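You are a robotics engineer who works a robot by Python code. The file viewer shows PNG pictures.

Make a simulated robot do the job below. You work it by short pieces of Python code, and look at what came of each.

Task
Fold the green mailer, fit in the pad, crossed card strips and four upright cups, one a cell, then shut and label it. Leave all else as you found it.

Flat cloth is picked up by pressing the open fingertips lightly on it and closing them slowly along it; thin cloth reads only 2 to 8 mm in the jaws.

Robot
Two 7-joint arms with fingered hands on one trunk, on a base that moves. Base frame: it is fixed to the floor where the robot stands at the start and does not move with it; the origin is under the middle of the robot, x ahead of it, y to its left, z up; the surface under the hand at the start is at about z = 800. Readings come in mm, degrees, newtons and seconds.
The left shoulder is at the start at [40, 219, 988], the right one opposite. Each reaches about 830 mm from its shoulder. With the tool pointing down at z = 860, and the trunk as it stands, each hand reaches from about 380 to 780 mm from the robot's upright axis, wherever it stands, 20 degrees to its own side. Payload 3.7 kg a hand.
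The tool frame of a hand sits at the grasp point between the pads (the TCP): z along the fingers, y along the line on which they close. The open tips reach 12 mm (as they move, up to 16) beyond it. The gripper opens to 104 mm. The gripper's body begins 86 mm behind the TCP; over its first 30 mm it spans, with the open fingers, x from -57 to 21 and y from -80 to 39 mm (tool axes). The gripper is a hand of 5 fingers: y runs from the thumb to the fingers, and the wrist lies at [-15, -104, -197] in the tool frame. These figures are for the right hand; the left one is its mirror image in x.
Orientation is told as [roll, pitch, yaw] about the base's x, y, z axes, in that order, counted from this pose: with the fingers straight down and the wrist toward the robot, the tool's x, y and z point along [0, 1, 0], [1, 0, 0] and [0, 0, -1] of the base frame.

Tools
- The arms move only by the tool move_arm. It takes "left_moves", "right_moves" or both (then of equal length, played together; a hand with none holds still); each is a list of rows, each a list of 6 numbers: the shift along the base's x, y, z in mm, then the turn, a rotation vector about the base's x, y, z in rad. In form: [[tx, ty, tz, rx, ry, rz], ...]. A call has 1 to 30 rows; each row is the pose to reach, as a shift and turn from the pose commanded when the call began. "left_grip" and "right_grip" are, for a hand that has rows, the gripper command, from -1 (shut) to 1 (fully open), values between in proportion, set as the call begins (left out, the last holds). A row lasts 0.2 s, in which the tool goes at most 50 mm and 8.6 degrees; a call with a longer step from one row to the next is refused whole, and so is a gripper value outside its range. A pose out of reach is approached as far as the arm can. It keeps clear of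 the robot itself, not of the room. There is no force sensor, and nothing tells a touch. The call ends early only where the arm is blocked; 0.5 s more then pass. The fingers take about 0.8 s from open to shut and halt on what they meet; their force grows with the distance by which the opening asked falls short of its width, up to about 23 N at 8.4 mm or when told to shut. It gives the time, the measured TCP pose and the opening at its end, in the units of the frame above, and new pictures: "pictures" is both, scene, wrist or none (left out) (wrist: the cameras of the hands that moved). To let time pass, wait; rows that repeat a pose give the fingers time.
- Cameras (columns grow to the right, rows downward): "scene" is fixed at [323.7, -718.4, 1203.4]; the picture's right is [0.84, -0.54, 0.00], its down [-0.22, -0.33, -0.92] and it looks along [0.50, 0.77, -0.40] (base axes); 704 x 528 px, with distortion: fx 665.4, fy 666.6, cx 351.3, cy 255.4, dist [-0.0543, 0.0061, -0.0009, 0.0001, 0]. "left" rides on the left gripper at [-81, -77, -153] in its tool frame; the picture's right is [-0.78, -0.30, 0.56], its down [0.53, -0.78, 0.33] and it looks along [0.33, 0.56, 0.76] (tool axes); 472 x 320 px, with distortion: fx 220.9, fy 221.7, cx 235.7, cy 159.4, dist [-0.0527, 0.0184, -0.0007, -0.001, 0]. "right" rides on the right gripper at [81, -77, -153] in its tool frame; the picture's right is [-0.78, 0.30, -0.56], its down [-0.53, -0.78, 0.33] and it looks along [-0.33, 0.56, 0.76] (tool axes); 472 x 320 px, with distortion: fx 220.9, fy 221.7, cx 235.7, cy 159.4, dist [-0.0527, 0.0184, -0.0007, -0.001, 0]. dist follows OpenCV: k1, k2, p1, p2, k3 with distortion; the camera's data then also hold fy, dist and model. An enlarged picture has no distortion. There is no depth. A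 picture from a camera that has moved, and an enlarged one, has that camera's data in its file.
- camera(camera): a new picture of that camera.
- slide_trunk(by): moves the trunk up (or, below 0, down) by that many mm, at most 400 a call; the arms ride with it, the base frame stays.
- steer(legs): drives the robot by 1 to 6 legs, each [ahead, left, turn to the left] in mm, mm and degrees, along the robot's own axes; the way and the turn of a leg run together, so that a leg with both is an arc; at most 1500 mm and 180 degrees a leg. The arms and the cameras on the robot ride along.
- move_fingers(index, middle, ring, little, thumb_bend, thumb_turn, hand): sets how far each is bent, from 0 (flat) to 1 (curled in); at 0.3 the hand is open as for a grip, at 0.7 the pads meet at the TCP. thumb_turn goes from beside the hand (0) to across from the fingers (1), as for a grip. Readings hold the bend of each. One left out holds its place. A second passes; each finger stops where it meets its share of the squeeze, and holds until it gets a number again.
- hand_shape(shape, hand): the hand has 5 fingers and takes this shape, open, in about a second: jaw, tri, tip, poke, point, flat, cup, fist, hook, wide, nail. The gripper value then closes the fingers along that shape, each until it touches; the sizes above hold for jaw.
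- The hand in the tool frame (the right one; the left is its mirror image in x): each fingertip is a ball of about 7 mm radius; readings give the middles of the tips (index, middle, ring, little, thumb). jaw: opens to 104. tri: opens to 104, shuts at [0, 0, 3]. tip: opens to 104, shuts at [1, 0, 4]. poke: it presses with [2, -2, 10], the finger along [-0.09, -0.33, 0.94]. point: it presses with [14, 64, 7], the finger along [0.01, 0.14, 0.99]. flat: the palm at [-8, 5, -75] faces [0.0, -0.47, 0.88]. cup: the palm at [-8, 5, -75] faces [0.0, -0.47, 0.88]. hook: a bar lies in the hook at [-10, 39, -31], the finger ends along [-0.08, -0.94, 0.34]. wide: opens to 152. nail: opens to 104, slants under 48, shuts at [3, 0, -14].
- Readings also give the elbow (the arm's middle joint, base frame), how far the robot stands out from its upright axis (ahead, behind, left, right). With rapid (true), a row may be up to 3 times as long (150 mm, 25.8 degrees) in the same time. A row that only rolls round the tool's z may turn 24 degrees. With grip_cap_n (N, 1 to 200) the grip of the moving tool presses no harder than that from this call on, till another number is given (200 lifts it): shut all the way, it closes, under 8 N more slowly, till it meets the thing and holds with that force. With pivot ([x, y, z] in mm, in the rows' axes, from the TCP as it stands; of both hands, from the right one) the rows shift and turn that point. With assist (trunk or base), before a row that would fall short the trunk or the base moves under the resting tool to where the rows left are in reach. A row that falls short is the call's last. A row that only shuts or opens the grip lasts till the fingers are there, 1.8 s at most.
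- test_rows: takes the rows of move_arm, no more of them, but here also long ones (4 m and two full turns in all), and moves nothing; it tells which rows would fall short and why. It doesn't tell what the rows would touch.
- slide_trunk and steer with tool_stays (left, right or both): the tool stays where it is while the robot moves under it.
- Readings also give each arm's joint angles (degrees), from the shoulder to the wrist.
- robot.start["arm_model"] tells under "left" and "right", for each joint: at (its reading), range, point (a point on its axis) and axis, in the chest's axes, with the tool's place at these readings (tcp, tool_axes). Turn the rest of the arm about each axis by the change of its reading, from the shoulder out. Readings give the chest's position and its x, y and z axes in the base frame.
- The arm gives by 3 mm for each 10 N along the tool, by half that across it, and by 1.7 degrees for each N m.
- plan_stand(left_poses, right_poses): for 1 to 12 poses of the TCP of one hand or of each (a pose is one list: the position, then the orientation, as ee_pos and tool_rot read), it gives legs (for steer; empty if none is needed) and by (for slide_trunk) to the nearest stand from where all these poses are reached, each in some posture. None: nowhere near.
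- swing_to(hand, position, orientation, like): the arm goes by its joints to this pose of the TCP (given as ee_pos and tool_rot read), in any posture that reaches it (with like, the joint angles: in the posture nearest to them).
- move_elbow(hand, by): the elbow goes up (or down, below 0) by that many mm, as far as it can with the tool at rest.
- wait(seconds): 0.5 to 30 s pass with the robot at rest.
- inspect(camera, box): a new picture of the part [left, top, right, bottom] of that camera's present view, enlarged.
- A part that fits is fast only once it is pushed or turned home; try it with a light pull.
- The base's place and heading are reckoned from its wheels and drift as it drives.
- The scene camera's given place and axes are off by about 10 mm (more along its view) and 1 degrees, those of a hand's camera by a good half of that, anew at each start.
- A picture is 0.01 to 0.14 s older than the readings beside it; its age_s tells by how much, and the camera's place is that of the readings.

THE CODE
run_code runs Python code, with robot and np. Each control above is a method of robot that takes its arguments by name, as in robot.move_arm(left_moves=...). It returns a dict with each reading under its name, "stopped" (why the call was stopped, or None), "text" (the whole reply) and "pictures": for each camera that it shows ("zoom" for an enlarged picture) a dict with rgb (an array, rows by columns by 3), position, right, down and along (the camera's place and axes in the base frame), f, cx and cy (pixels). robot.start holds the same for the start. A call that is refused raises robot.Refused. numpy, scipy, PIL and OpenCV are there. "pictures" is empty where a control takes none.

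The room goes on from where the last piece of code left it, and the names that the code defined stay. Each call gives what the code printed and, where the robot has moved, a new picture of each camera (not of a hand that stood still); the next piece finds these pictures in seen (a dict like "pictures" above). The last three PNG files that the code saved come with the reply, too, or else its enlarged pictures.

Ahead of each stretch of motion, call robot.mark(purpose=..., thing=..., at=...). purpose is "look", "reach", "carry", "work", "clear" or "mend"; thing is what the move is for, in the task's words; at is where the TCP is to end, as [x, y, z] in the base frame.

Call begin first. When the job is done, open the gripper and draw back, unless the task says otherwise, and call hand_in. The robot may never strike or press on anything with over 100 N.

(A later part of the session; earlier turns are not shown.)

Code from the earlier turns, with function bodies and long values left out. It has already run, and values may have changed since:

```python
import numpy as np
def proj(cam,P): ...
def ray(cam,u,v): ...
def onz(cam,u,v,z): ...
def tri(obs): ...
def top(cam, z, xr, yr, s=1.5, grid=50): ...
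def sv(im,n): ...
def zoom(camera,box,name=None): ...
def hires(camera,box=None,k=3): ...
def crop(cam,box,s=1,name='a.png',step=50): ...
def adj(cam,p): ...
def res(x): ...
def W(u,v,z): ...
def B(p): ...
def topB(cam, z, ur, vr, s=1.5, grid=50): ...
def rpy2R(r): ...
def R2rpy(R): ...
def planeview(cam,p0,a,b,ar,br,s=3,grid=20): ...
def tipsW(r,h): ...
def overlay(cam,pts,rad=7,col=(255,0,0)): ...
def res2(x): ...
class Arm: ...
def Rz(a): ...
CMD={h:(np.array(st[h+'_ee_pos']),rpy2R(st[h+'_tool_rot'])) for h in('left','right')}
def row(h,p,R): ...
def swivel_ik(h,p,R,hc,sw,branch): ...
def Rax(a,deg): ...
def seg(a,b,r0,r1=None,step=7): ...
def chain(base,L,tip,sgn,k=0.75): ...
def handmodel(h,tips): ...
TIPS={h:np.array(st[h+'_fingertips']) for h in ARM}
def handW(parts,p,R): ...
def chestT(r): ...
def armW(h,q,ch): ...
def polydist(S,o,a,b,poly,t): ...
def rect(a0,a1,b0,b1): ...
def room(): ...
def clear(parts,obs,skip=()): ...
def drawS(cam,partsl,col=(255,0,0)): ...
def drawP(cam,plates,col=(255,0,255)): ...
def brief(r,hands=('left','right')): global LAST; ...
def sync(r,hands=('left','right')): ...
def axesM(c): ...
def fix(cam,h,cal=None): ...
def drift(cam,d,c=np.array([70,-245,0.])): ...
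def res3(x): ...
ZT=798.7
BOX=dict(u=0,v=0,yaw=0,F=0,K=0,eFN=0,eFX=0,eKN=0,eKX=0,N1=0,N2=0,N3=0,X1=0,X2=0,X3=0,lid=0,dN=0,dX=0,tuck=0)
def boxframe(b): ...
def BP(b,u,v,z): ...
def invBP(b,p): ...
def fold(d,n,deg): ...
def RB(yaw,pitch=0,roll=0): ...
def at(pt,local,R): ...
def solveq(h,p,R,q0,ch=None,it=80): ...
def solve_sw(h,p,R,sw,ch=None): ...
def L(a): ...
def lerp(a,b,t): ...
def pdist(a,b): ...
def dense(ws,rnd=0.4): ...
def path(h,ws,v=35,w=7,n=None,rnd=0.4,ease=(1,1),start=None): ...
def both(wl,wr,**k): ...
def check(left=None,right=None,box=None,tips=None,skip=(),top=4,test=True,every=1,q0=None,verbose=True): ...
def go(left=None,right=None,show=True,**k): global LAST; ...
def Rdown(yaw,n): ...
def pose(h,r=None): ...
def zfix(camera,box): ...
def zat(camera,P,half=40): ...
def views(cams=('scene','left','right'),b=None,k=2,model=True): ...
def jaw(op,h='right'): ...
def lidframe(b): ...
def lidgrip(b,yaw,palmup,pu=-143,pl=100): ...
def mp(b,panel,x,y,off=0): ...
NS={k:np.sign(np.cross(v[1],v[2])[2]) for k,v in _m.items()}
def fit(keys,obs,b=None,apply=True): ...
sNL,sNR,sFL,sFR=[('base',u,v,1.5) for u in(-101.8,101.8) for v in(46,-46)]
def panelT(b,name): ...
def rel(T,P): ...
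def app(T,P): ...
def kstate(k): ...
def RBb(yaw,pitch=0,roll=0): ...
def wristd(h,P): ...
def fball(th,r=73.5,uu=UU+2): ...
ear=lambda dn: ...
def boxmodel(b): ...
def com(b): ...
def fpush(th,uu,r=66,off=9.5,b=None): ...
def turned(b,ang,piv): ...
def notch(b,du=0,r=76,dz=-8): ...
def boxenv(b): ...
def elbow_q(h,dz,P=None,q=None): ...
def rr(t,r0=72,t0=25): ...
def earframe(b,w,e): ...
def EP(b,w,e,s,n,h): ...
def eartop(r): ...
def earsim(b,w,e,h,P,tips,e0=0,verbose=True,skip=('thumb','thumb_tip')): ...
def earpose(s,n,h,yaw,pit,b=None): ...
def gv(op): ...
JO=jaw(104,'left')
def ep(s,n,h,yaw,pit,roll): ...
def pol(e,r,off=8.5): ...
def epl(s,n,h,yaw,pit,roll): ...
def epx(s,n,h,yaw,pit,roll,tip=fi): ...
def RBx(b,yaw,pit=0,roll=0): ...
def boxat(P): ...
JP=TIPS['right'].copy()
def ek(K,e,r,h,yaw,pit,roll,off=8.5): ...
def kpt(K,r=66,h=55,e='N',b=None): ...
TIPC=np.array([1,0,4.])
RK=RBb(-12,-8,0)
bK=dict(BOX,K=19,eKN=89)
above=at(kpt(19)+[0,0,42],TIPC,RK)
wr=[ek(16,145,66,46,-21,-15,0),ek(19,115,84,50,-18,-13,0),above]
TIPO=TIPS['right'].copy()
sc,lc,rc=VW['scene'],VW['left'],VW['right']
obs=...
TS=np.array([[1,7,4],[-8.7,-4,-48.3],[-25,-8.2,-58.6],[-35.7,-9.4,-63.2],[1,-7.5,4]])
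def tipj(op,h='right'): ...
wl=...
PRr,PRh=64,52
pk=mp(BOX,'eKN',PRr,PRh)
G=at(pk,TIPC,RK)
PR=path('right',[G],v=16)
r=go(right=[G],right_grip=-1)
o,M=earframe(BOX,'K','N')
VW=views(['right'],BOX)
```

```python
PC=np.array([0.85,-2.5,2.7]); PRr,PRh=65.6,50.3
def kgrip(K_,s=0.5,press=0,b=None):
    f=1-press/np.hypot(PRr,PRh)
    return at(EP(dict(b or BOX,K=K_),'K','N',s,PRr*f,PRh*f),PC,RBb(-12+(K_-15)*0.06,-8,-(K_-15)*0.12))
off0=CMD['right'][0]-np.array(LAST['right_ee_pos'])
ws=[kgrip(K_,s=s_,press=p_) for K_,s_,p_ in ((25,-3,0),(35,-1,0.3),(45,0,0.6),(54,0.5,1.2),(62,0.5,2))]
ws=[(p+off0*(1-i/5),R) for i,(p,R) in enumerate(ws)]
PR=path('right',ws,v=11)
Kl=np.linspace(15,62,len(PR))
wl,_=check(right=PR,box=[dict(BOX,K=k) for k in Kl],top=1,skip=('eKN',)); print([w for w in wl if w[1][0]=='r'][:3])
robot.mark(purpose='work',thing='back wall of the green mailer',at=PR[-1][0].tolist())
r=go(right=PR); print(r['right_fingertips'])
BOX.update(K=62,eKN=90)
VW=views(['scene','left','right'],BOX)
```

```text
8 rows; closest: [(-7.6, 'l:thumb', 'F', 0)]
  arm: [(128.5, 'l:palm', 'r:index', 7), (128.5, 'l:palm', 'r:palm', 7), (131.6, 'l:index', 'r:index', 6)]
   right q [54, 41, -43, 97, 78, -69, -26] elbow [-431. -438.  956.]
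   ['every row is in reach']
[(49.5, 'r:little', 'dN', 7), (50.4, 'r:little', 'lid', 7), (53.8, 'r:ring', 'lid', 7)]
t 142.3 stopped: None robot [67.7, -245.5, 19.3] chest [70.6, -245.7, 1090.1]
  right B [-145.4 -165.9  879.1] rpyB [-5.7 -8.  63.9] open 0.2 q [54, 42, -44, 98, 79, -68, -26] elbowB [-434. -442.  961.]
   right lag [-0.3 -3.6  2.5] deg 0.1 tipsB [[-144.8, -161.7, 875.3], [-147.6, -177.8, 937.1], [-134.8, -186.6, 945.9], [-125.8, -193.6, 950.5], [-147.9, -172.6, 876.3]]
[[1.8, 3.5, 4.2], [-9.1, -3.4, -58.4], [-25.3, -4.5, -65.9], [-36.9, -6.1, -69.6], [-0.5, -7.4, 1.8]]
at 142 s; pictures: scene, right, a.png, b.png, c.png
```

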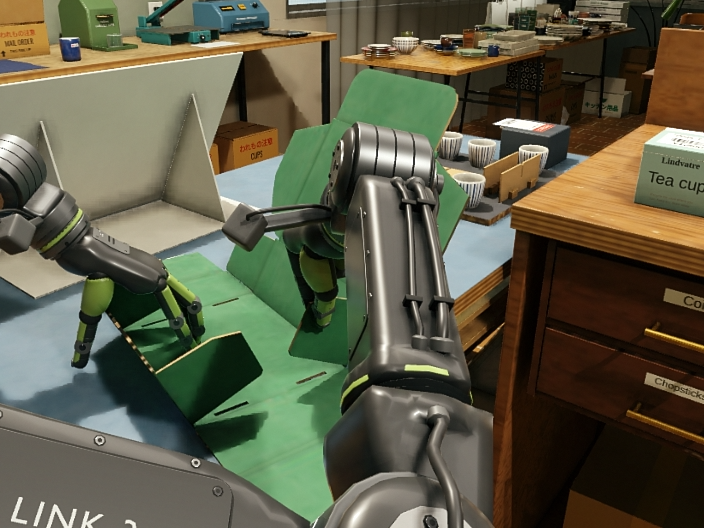

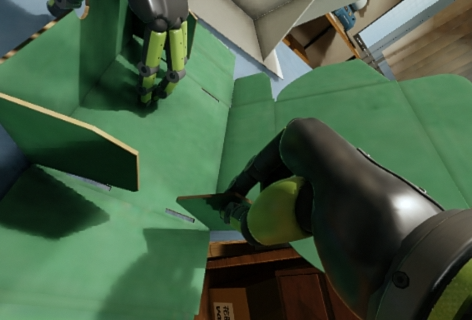

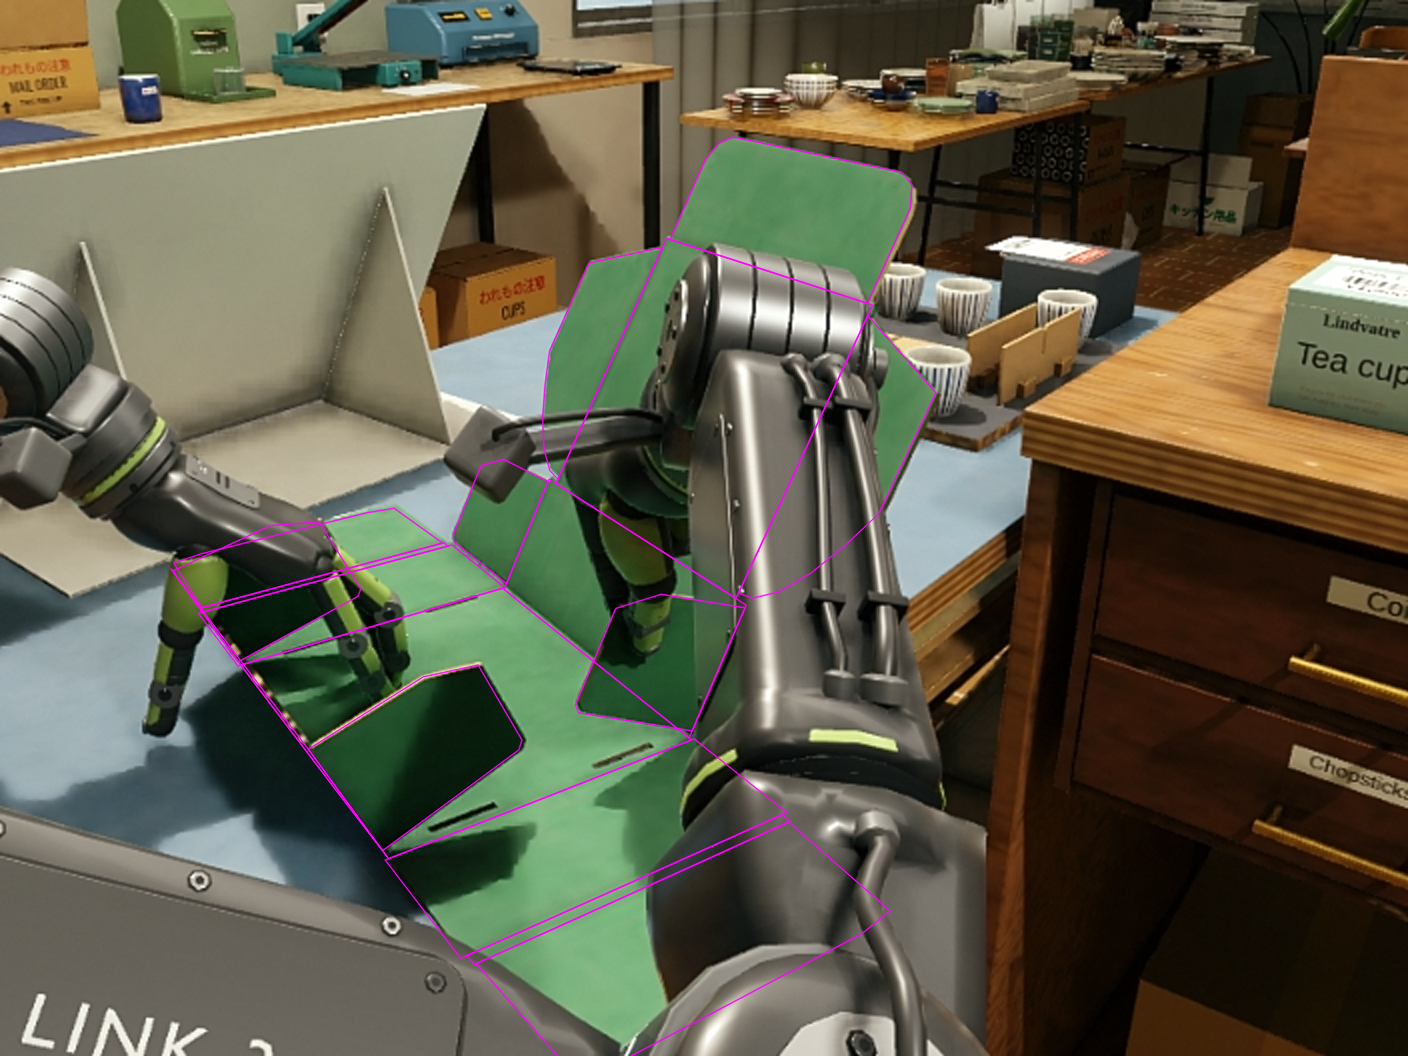

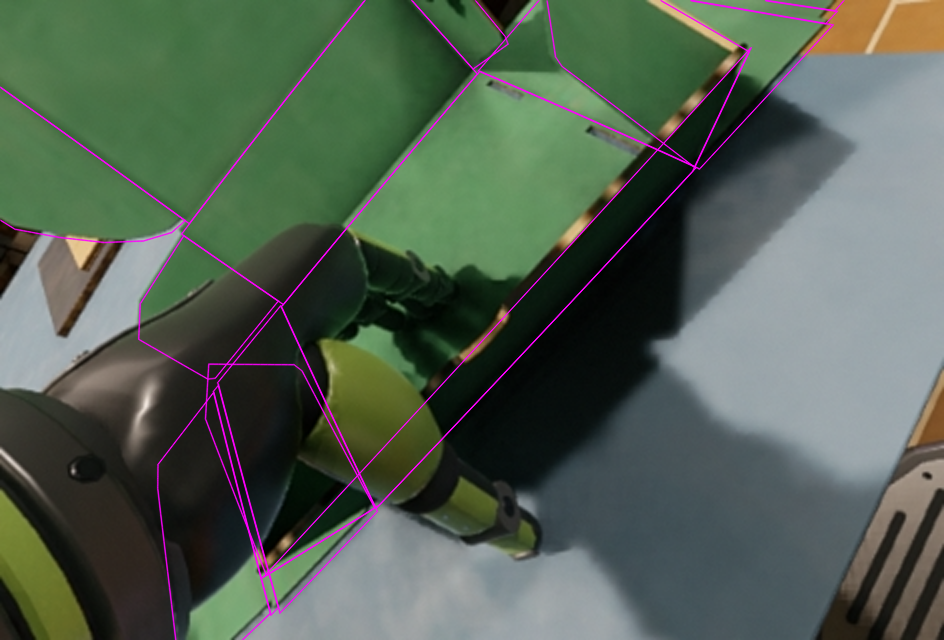

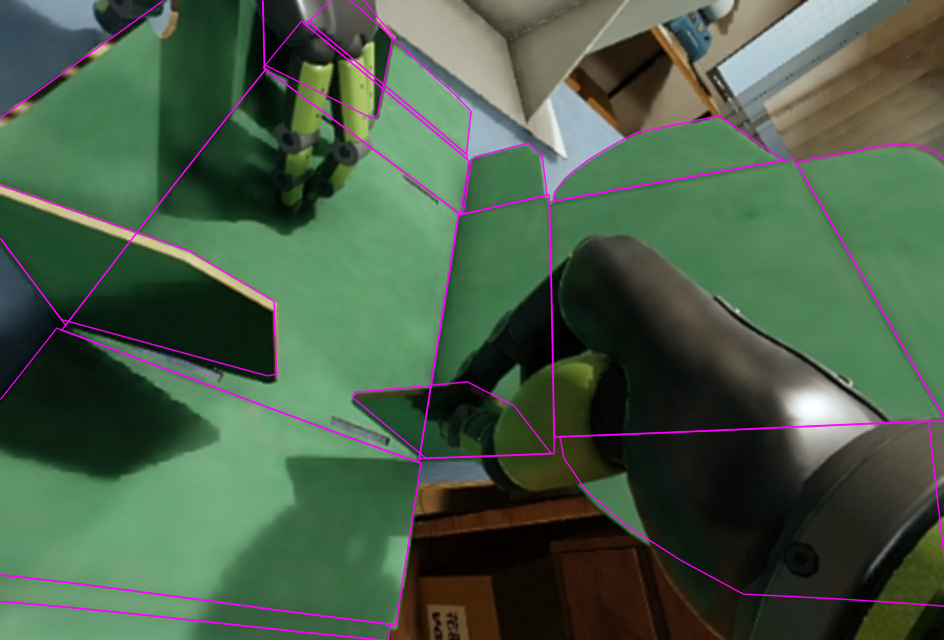

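```python
OPK=34; JK=jaw(OPK,'left'); fk=JK[0]
def ex(s,n,h,yaw,pit,roll=0): return at(EP(BOX,'K','X',s,n,h),fk,RBb(yaw,pit,roll))
wa=[(CMD['left'][0]+[0,0,70],RBb(-98,0,-2)),at(BP(BOX,70,-10,140),fk,RBb(-92,-3)),at(BP(BOX,184,-112,120),fk,RBb(-88,-5)),at(BP(BOX,182,-134,70),fk,RBb(-88,-5)),at(BP(BOX,179,-131,36),fk,RBb(-88,-5))]
PA=path('left',wa,v=36,rnd=0.4)
wl,q=check(left=PA,box=BOX,tips=dict(left=JK),top=12,skip=('eKN',))
ws=[ex(*pol(10,73),43,-88,-5),ex(*pol(40,70),42,-88,-6),ex(*pol(70,66),42,-88,-9),ex(*pol(100,62),43,-89,-14),ex(*pol(130,60),44,-90,-18),ex(*pol(155,60),45,-90,-21),ex(*pol(172,60),45,-90,-22)]
PL=path('left',ws,v=18,rnd=0.35,start=PA[-1])
es=earsim(BOX,'K','X','left',PL,JK)
wl,q=check(left=PL,box=[dict(BOX,eKX=min(e,175)) for e in es],tips=dict(left=JK),top=14,skip=('eKN',),q0=q,test=False)
```

```text
13 rows; closest: [(-4.7, 'l:thumb_tip', 'F', 1), (-4.1, 'l:thumb', 'F', 1), (9.5, 'l:thumb_tip', 'eKX', 12), (10.1, 'l:index_tip', 'eKX', 11), (10.4, 'l:index', 'eKX', 11), (12.2, 'l:little', 'eFX', 0), (12.7, 'l:little_tip', 'eFX', 2), (12.7, 'l:middle_tip', 'eKX', 11), (12.8, 'l:palm', 'eFX', 0), (13.6, 'l:index', 'dX', 10), (13.7, 'l:palm', 'dX', 11), (14.1, 'l:middle', 'eKX', 11)]
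  arm: [(14.8, 'l:fore', 'stand', 9), (37.1, 'l:upper', 'table', 1), (50.1, 'l:fore', 'table', 2)]
   left q [56, 16, -39, 71, 32, -70, 16] elbow [-370.  274.  934.]
   ['every row is in reach']
[(-5, 'index', 75, 60), (11, 'index', 72, 67), (26, 'index', 69, 71), (41, 'index', 69, 71), (57, 'index', 68, 71), (73, 'index', 69, 71), (88, 'index', 68, 71), (104, 'index', 66, 66), (120, 'index', 63, 61), (137, 'index_tip', 59, 44), (154, 'index_tip', 60, 45), (166, 'index_tip', 60, 45), (172, 'index_tip', 61, 45)]
13 rows; closest: [(-0.4, 'l:index', 'eKX', 2), (0.0, 'l:index_tip', 'eKX', 9), (2.1, 'l:middle_tip', 'eKX', 12), (3.0, 'l:middle', 'eKX', 12), (6.8, 'l:ring_tip', 'eKX', 12), (7.0, 'l:thumb', 'eFX', 8), (7.5, 'l:ring', 'eKX', 12), (8.0, 'l:middle_tip', 'K', 12), (8.3, 'l:index_tip', 'K', 12), (8.9, 'l:middle', 'K', 12), (9.4, 'l:index', 'K', 12), (10.4, 'l:ring_tip', 'K', 12), (11.1, 'l:ring', 'K', 12), (12.9, 'l:thumb_tip', 'eKX', 4)]
  arm: [(31.4, 'l:upper', 'table', 9), (34.4, 'l:fore', 'table', 9), (76.4, 'l:cam', 'r:palm', 12)]
   left q [43, 13, -46, 97, 8, -67, 36] elbow [-414.  255.  871.]
at 142 s; pictures: scene
```

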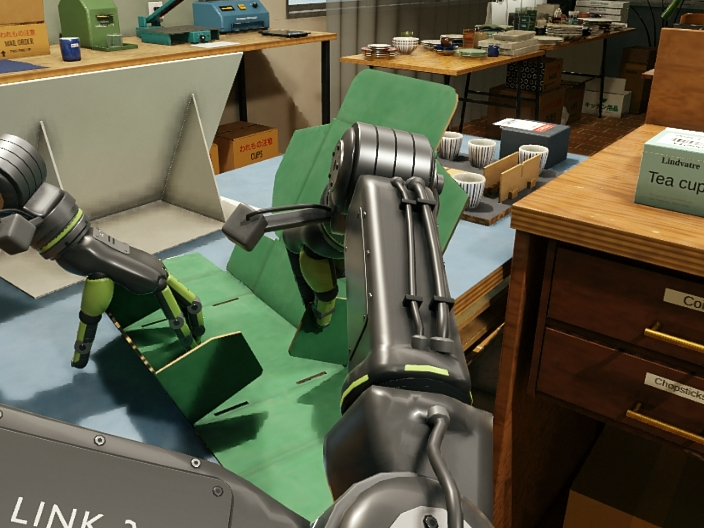

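```python
wa=[(CMD['left'][0]+[0,0,88],RBb(-95,0,-2)),at(BP(BOX,80,-25,122),fk,RBb(-84,-3,2)),at(BP(BOX,186,-108,104),fk,RBb(-77,-5,3)),at(BP(BOX,183,-135,66),fk,RBb(-78,-5,2)),at(BP(BOX,180,-132,36),fk,RBb(-79,-5,0))]
PA=path('left',wa,v=34,rnd=0.35)
print([invBP(BOX,p+R@JO[4]).round(0).tolist() for p,R in PA[:6]])
wl,q=check(left=PA[:4],box=BOX,tips=dict(left=JO),top=5,skip=('eKN',),test=False)
wl,q=check(left=PA[4:],box=BOX,tips=dict(left=JK),top=10,skip=('eKN',),q0=q,test=False)
ws=[ex(*pol(10,73),43,-80,-5),ex(*pol(40,70),42,-82,-6),ex(*pol(70,66),42,-86,-8),ex(*pol(100,62),45,-89,-12),ex(*pol(130,60),46,-92,-16),ex(*pol(155,60),45,-92,-20),ex(*pol(173,60),45,-92,-22)]
PL=path('left',ws,v=18,rnd=0.35,start=PA[-1])
es=earsim(BOX,'K','X','left',PL,JK)
wl,q=check(left=PL,box=[dict(BOX,eKX=min(e,175)) for e in es],tips=dict(left=JK),top=8,skip=('eKN','eKX'),q0=q,test=False)
```

```text
[[46.0, 150.0, 29.0], [41.0, 151.0, 61.0], [40.0, 144.0, 92.0], [51.0, 119.0, 106.0], [63.0, 90.0, 112.0], [80.0, 63.0, 116.0]]
4 rows; closest: [(5.1, 'l:thumb', 'F', 0), (12.4, 'l:palm', 'eFX', 0), (12.5, 'l:little', 'eFX', 0), (12.7, 'l:middle_tip', 'base', 0), (14.5, 'l:index_tip', 'base', 0)]
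  arm: [(36.7, 'l:upper', 'table', 1), (39.7, 'l:fore', 'table', 1), (105.1, 'l:index', 'r:palm', 2)]
   left q [52, 16, -43, 116, 32, -106, 40] elbow [-385.  273.  911.]
9 rows; closest: [(8.7, 'l:thumb_tip', 'eKX', 8), (11.2, 'l:index_tip', 'eKX', 7), (11.8, 'l:index', 'eKX', 7), (12.0, 'l:middle_tip', 'eKX', 7), (12.1, 'l:palm', 'dX', 7), (13.3, 'l:index', 'dX', 7), (13.3, 'l:middle', 'eKX', 7), (14.4, 'l:thumb', 'eKX', 8), (22.2, 'l:thumb_tip', 'X1', 8), (22.5, 'l:ring_tip', 'eKX', 7)]
  arm: [(35.5, 'l:fore', 'stand', 5), (79.7, 'l:upper', 'table', 1), (118.5, 'l:index', 'r:palm', 0)]
   left q [57, 15, -41, 72, 25, -73, 28] elbow [-368.  268.  935.]
[(-5, 'index', 77, 61), (9, 'index', 73, 68), (24, 'index', 70, 72), (40, 'index', 70, 71), (56, 'index', 69, 71), (72, 'index', 68, 71), (89, 'index', 65, 67), (105, 'index', 65, 68), (122, 'index', 62, 63), (138, 'index_tip', 59, 46), (155, 'index_tip', 60, 45), (167, 'index_tip', 60, 45), (173, 'index_tip', 61, 45)]
13 rows; closest: [(6.5, 'l:middle_tip', 'K', 12), (7.2, 'l:index_tip', 'K', 12), (7.4, 'l:middle', 'K', 12), (8.4, 'l:index', 'K', 12), (8.4, 'l:ring_tip', 'K', 12), (9.1, 'l:ring', 'K', 12), (11.2, 'l:thumb', 'eFX', 8), (14.2, 'l:ring', 'lid', 12)]
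  arm: [(38.3, 'l:upper', 'table', 9), (46.3, 'l:fore', 'table', 8), (80.2, 'l:cam', 'r:palm', 12)]
   left q [44, 15, -47, 97, 11, -65, 35] elbow [-411.  264.  877.]
at 142 s; pictures: none, as the robot has not moved
```

```python
robot.mark(purpose='reach',thing='far ear of the back wall',at=PA[-1][0].tolist())
r=go(left=PA[:4],show=False)
r=go(left=PA[4:],left_grip=gv(OPK)); print(r['left_fingertips'])
VW=views(['scene','left','right'],BOX)
```

```text
t 146.2 stopped: None robot [67.7, -245.5, 19.3] chest [71.7, -245.1, 1091.0]
  left B [-10.2  94.3 839.6] rpyB [-0.  -5.2 -5.8] open 33.8 q [57, 15, -41, 73, 25, -74, 28] elbowB [-367.  268.  936.]
   left lag [1.  1.2 3.3] deg 0.3 tipsB [[13.2, 85.8, 838.0], [15.0, 102.2, 837.4], [16.0, 119.0, 842.5], [19.9, 134.6, 854.2], [-34.8, 96.0, 834.3]]
[[-6.1, 23.9, 3.8], [10.4, 24.0, 4.4], [27.2, 23.8, -0.7], [43.1, 27.1, -12.2], [-0.8, -25.0, 3.0]]
at 146 s; pictures: scene, left, a.png, b.png, c.png
```

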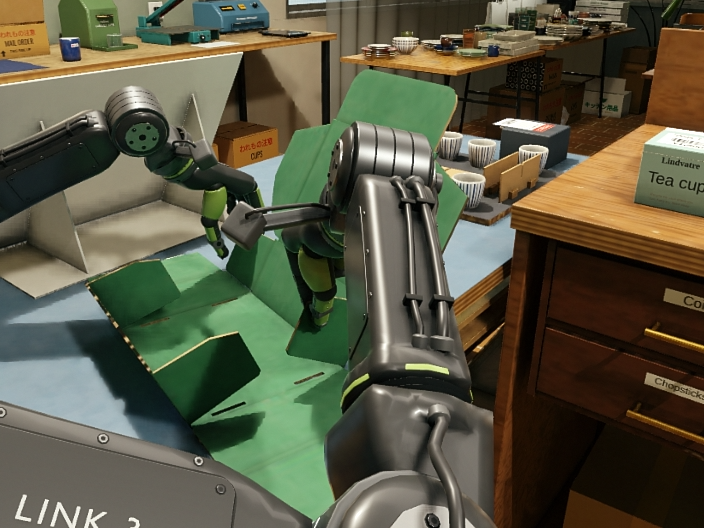

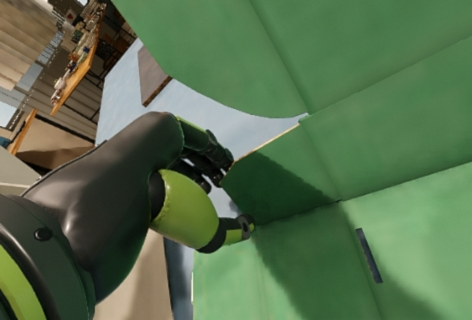

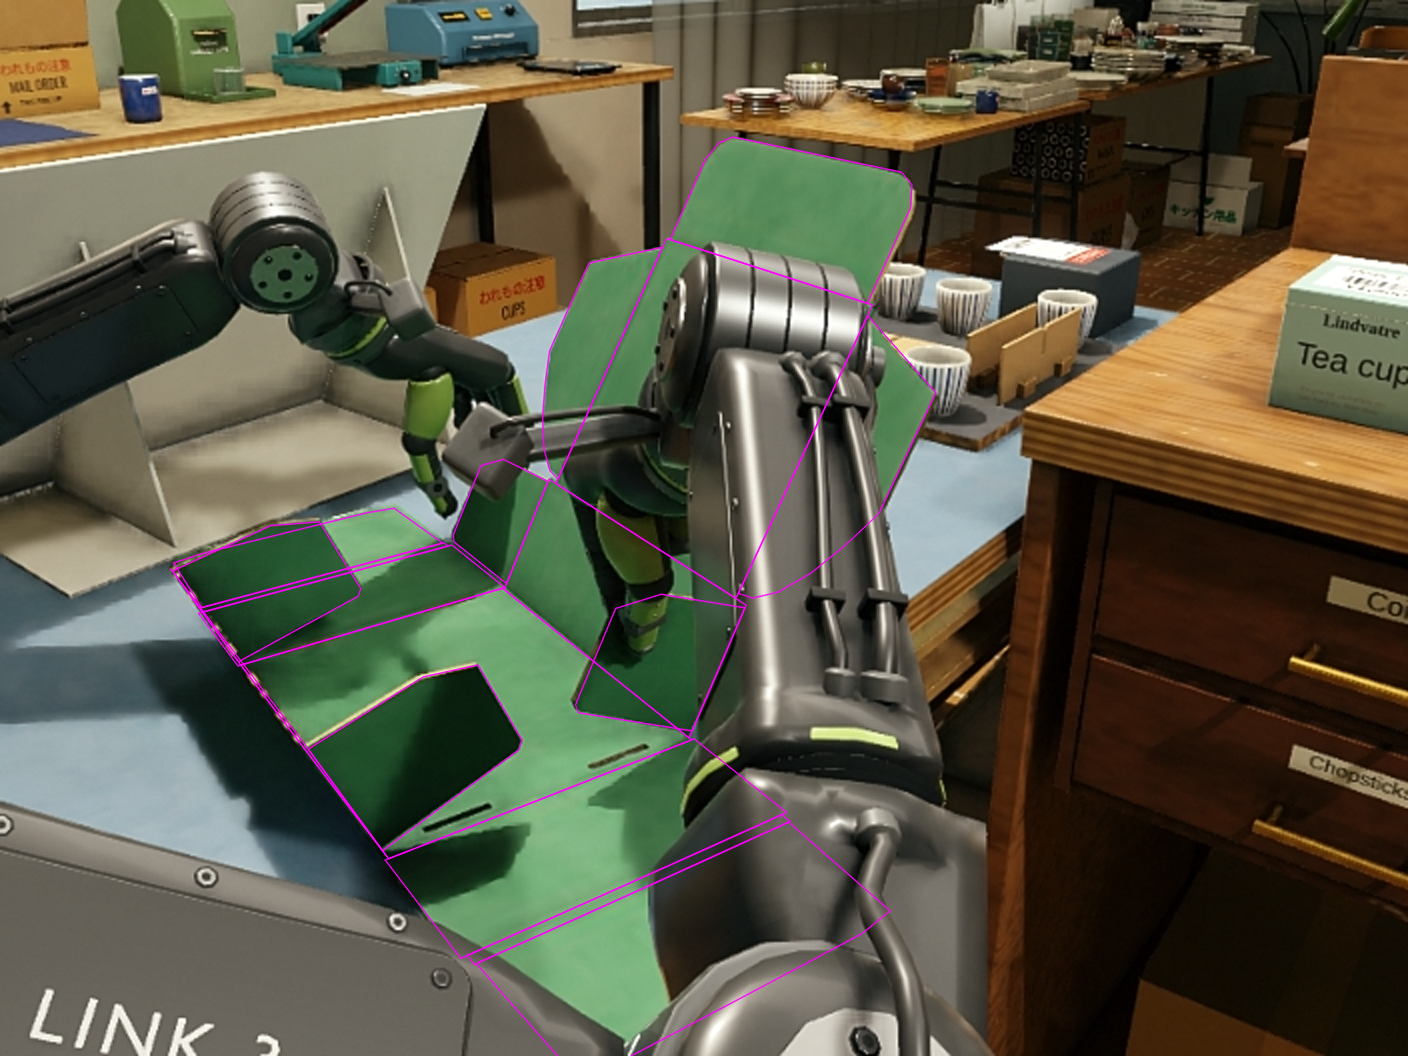

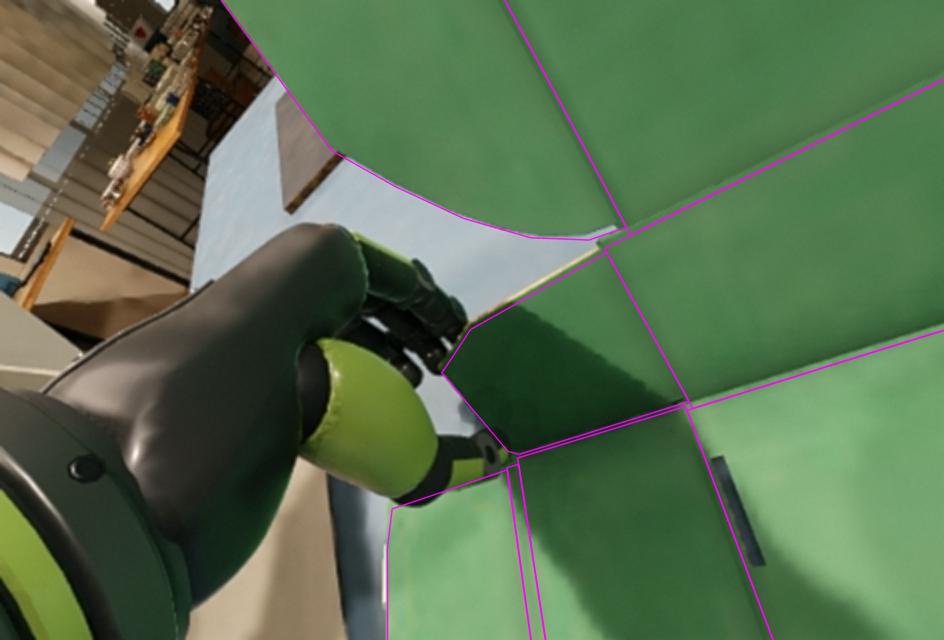

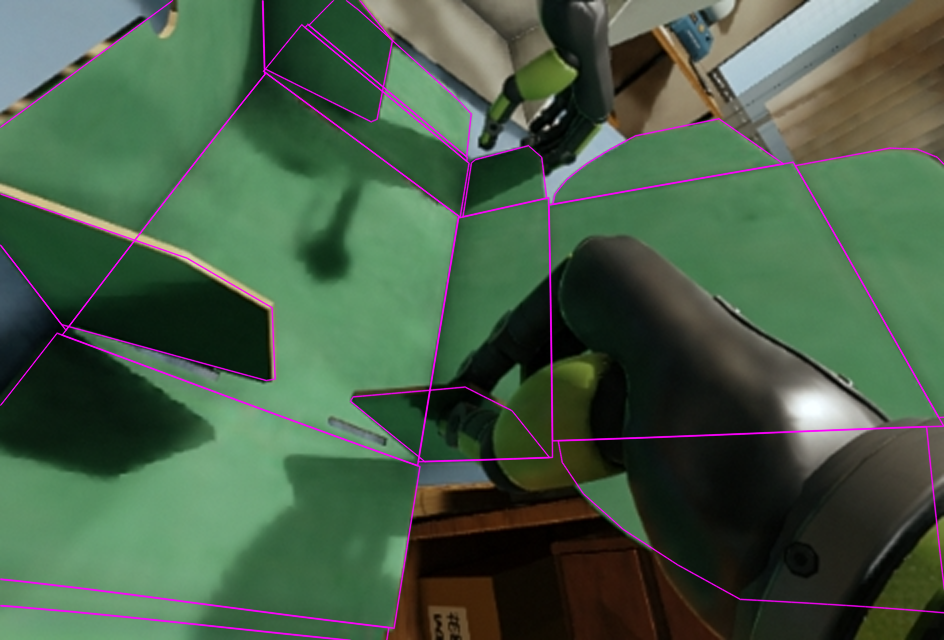

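```python
lagL=np.array(LAST['left_ee_pos'])-CMD['left'][0]
ws=[ex(*pol(10,70),42,-80,-5),ex(*pol(40,67),41,-82,-6),ex(*pol(70,64),42,-86,-8),ex(*pol(100,62),44,-89,-12),ex(*pol(130,60),46,-92,-16),ex(*pol(155,60),45,-92,-20),ex(*pol(173,60),45,-92,-22)]
PL=path('left',[(p-lagL*0.7,R) for p,R in ws],v=18,rnd=0.35)
robot.mark(purpose='work',thing='far ear of the back wall',at=PL[-1][0].tolist())
print(len(PL))
r=go(left=PL[:-3])
VW=views(['scene','left','right'],dict(BOX,eKX=138))
```

```text
13
t 148.6 stopped: None robot [67.8, -245.5, 19.3] chest [71.1, -245.1, 1089.9]
  left B [-101.7    8.2  858.9] rpyB [ -0.2 -17.8 -18.1] open 34.7 q [46, 18, -45, 103, 18, -73, 35] elbowB [-405.  284.  886.]
   left lag [2.  0.8 3.3] deg 1.0 tipsB [[-79.3, -4.6, 863.8], [-75.5, 10.5, 862.0], [-71.9, 27.0, 866.8], [-67.3, 42.3, 878.7], [-123.7, 14.5, 848.4]]
at 149 s; pictures: scene, right, left, a.png, b.png, c.png
```

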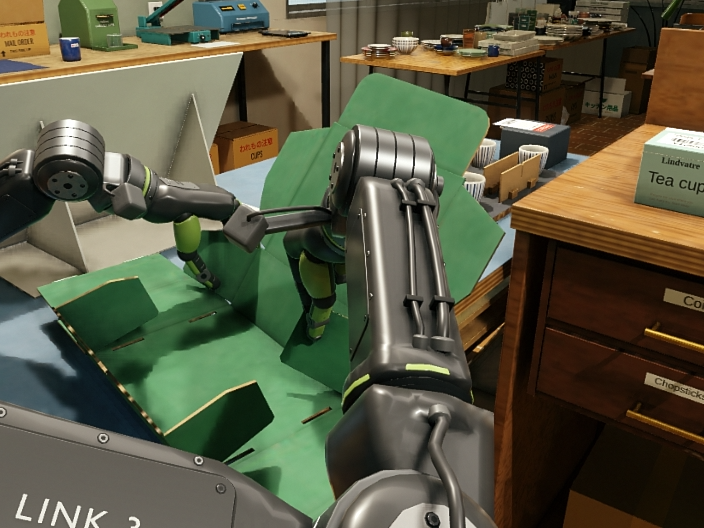

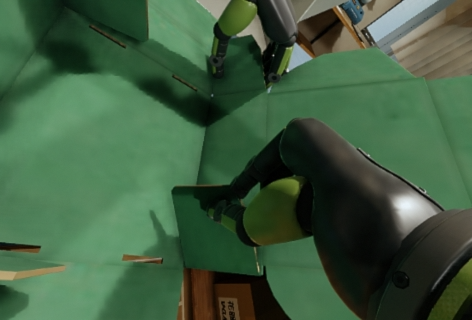

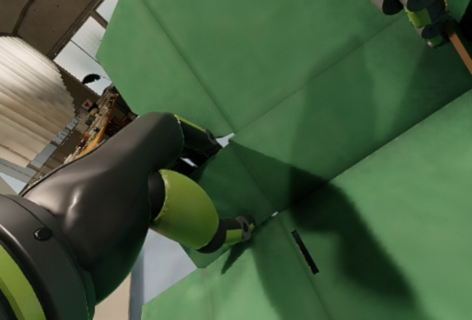

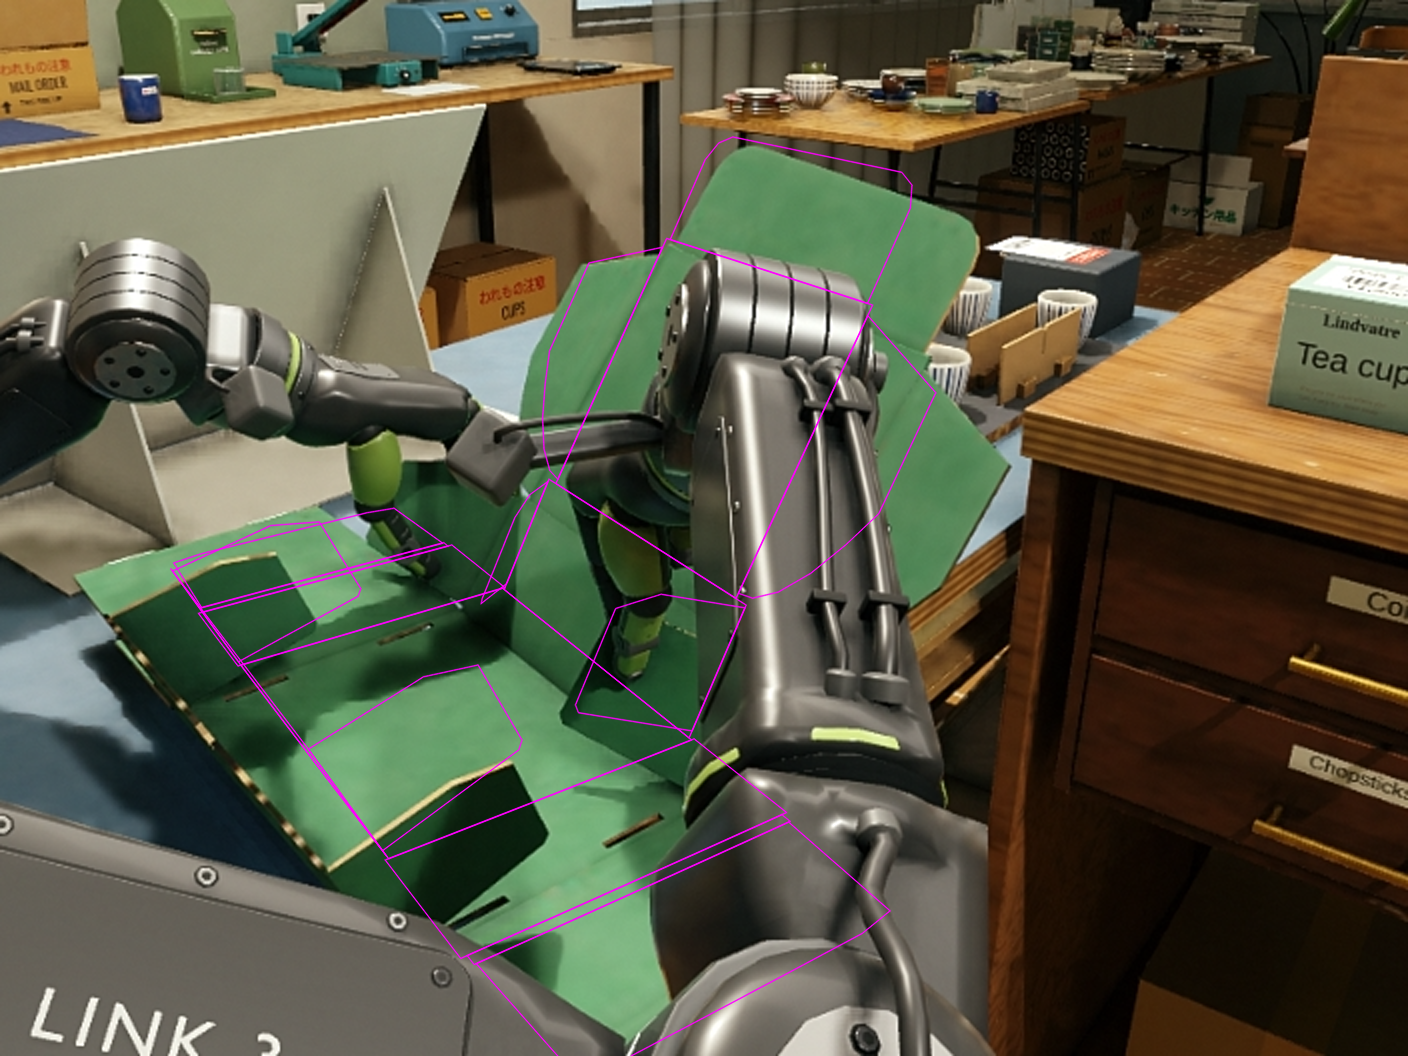

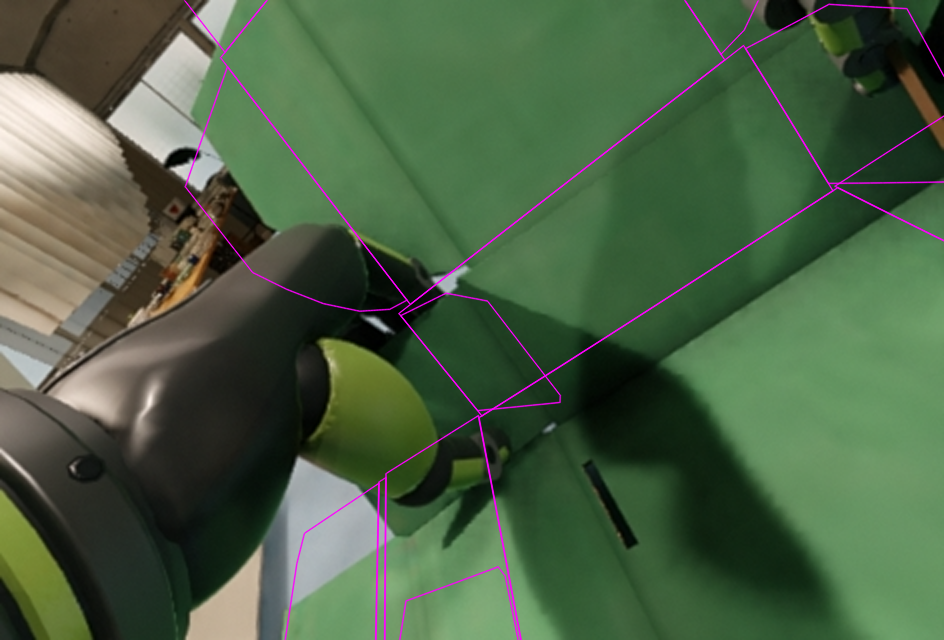

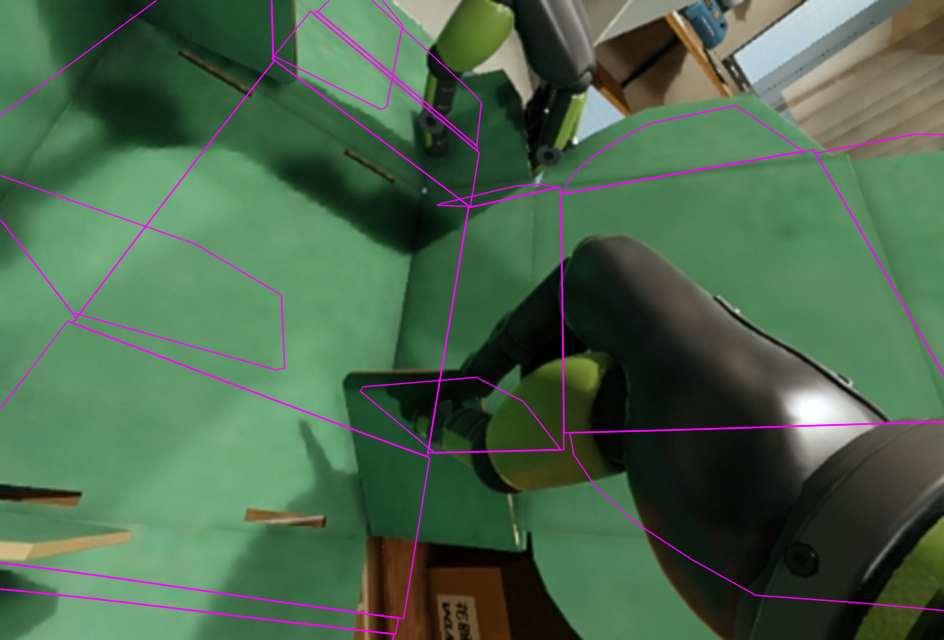

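```python
sc,lc,rc=VW['scene'],VW['left'],VW['right']
obs=[(sc,2,(482,911),sNL),(sc,2,(633,830),sNR),(sc,2,(257,688),sFL),(sc,2,(405,634),sFR),(rc,2,(286,518),sNR),(rc,2,(215,73),sFL),(rc,2,(369,166),sFR),(lc,2,(610,505),sFR),
(sc,2,(1009,467),('dN',69.5,138.5,0)),(sc,2,(582,266),('dX',69.5,138.5,0)),(rc,2,(752,97),('dX',69.5,138.5,0)),(sc,2,(329,868),('F',-105,78,0)),(sc,2,(108,618),('F',105,78,0)),(sc,2,(513,765),('eFN',81.7,60.3,0)),(sc,2,(274,555),('eFX',81.7,60.3,0)),
(sc,2,(561,718),('eKN',81.7,6,0)),(rc,2,(346,374),('eKN',81.7,6,0)),(lc,2,(397,534),('eKX',81.7,6,0)),(rc,2,(505,72),('eKX',81.7,60.3,0)),(sc,2,(76,576),('X3',75.8,80.6,0))]
b=fit(['u','v','z','yaw','tilt','tilt2','K','F','eKN','eKX','eFN','eFX'],obs,dict(BOX,u=-190,v=-85,yaw=75,eKN=120,eKX=30,tilt=0.5,tilt2=-1,z=ZT+1.5),apply=False)
VW=views(['scene','left','right'],b)
P_=boxmodel(b)['base']; print([ (B(P_[0]+x*P_[1]+y*P_[2])-[0,0,ZT+1.5]).round(0).tolist() for x,y in P_[3]])
r=robot.wait(seconds=0.5) if False else LAST
print(B(np.array(LAST['right_ee_pos'])),LAST['right_fingertips'])
```

```text
{'u': -222.2, 'v': -94.5, 'z': 797.8, 'yaw': 80.4, 'tilt': 0.7, 'tilt2': -6.5, 'K': 56.1, 'F': 67.5, 'eKN': 138.9, 'eKX': 17.7, 'eFN': 85.4, 'eFX': 99.5} res mm [3.9 0.7 0.9 0.7 0.9 1.7 1.3 0.9 3.1 1.2 1.6 1.2 0.9 0.4 0.6 1.8 1.5 2.7
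 1.5 1.1]
[[-155.0, -215.0, -2.0], [-119.0, -5.0, 22.0], [-289.0, 24.0, 24.0], [-325.0, -186.0, -0.0]]
[-148.4303445  -168.24666985  873.1       ] [[2.0, 0.5, 3.2], [-9.1, -3.4, -58.4], [-25.3, -4.5, -65.9], [-36.9, -6.1, -69.6], [9.0, -10.4, 3.2]]
at 149 s; pictures: a.png, b.png, c.png
```

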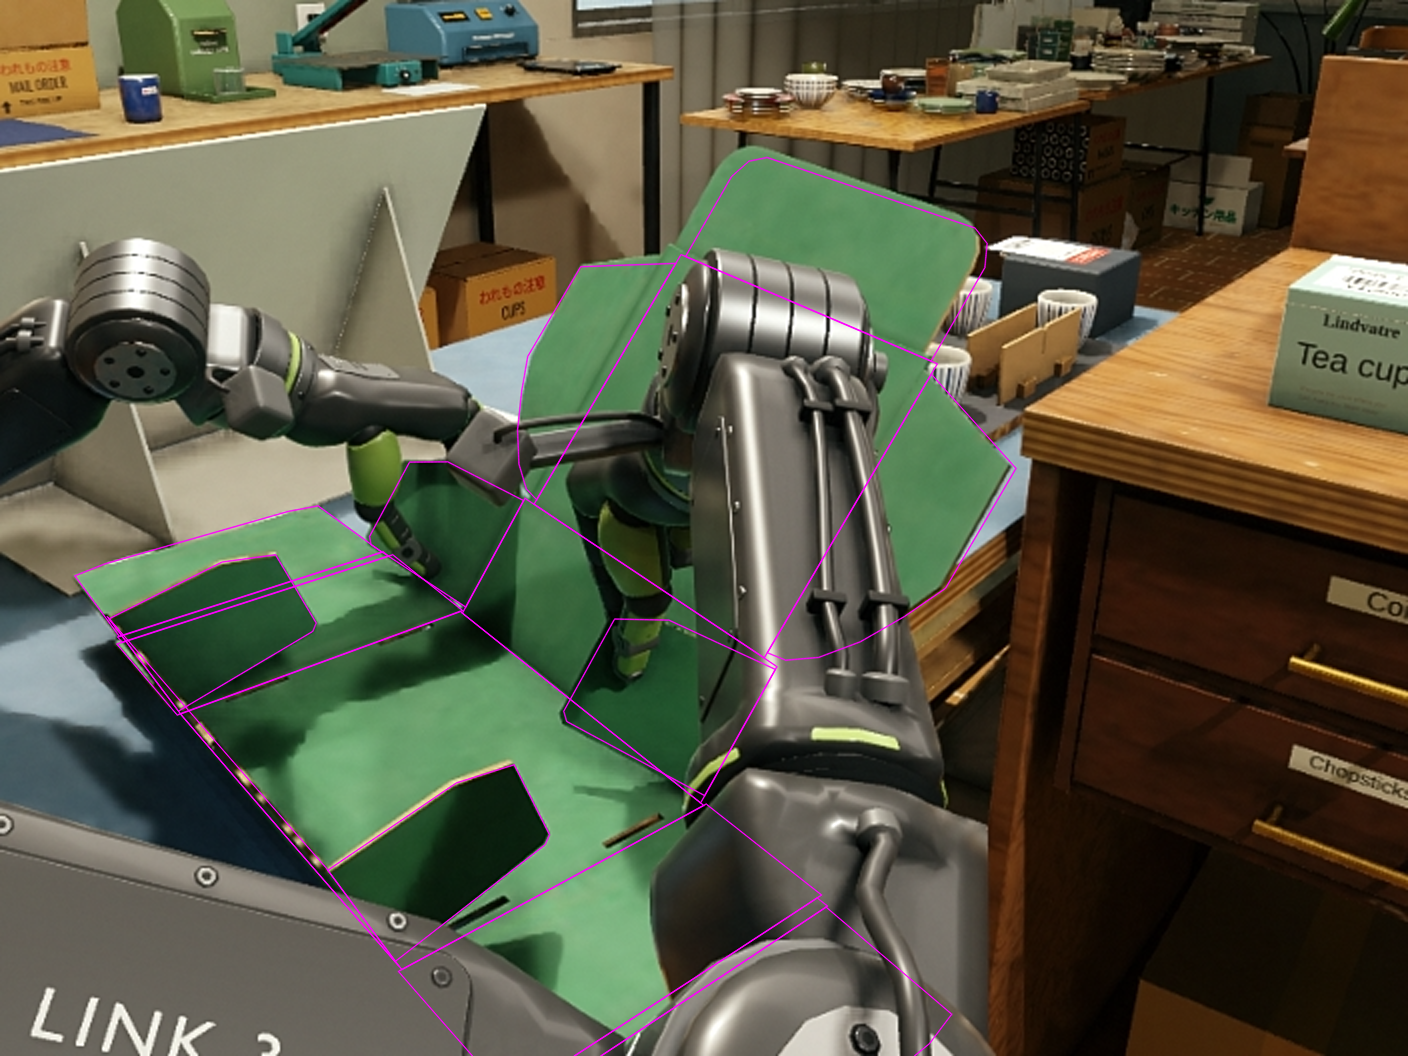

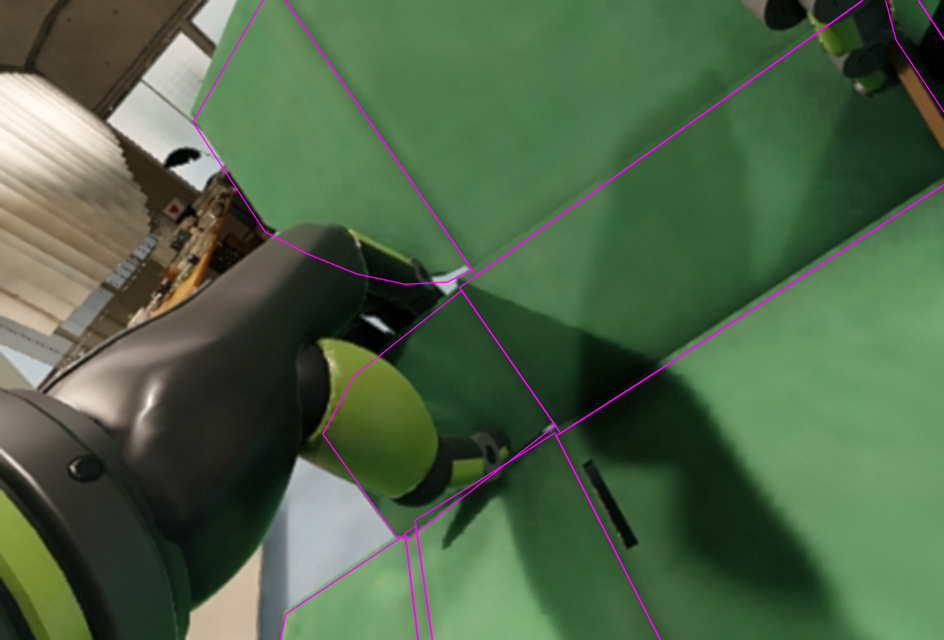

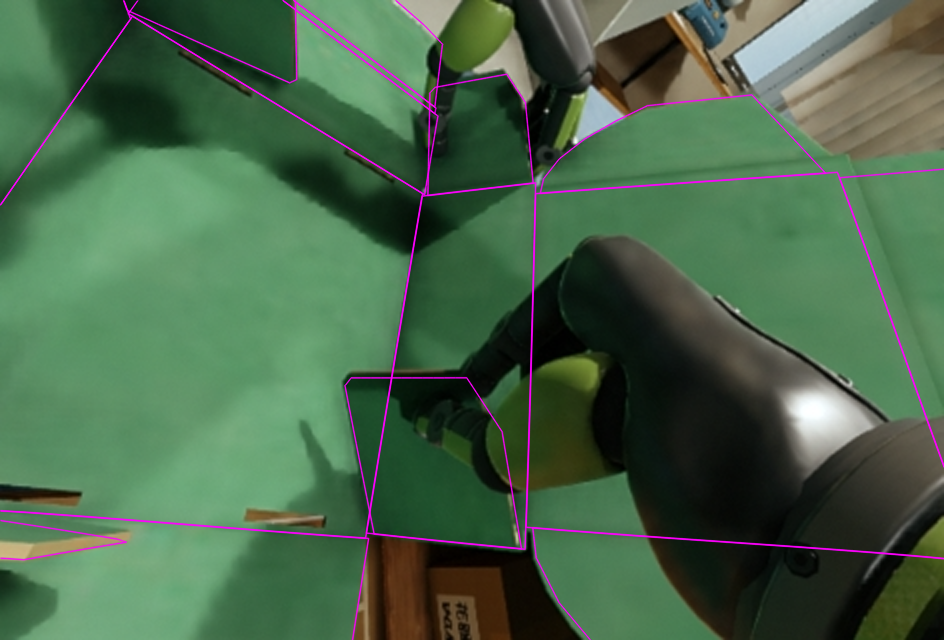

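```python
bT=dict(b)
def inpanel(b,name,P):
    o,a,c,_,_=boxmodel(b)[name]; n=np.cross(a,c)*NS[name]; return (np.atleast_2d(P)-o)@np.array([a,c,n]).T
print('left tips in eKX (r,h,n)',inpanel(bT,'eKX',tipsW(LAST,'left')).round(0).tolist(),'TCP',inpanel(bT,'eKX',np.array(LAST['left_ee_pos'])).round(0))
print('right tips in eKN',inpanel(bT,'eKN',tipsW(LAST,'right')[[0,4]]).round(0).tolist())
hm=handW(handmodel('left',TIPS['left']),np.array(LAST['left_ee_pos']),rpy2R(LAST['left_tool_rot'])); print(clear(hm,boxmodel(bT))[:8])
z=zfix('right',[190,20,330,115]); sv(z['rgb'],'a.png')
z=zfix('right',[160,160,310,280]); sv(z['rgb'],'b.png')
z=zfix('left',[140,90,300,200]); sv(z['rgb'],'c.png')
```

```text
left tips in eKX (r,h,n) [[10.0, 56.0, -13.0], [24.0, 54.0, -20.0], [41.0, 56.0, -25.0], [58.0, 66.0, -26.0], [28.0, 15.0, 12.0]] TCP [[23. 37.  0.]]
right tips in eKN [[67.0, 53.0, 5.0], [65.0, 46.0, -6.0]]
[(-4.8, 'index', 'eKX'), (-2.1, 'index', 'dX'), (1.4, 'middle', 'eKX'), (3.0, 'thumb_tip', 'eKX'), (3.9, 'middle', 'dX'), (4.5, 'index_tip', 'eKX'), (5.4, 'index', 'K'), (7.3, 'thumb', 'eKX')]
at 149 s; pictures: a.png, b.png, c.png
```

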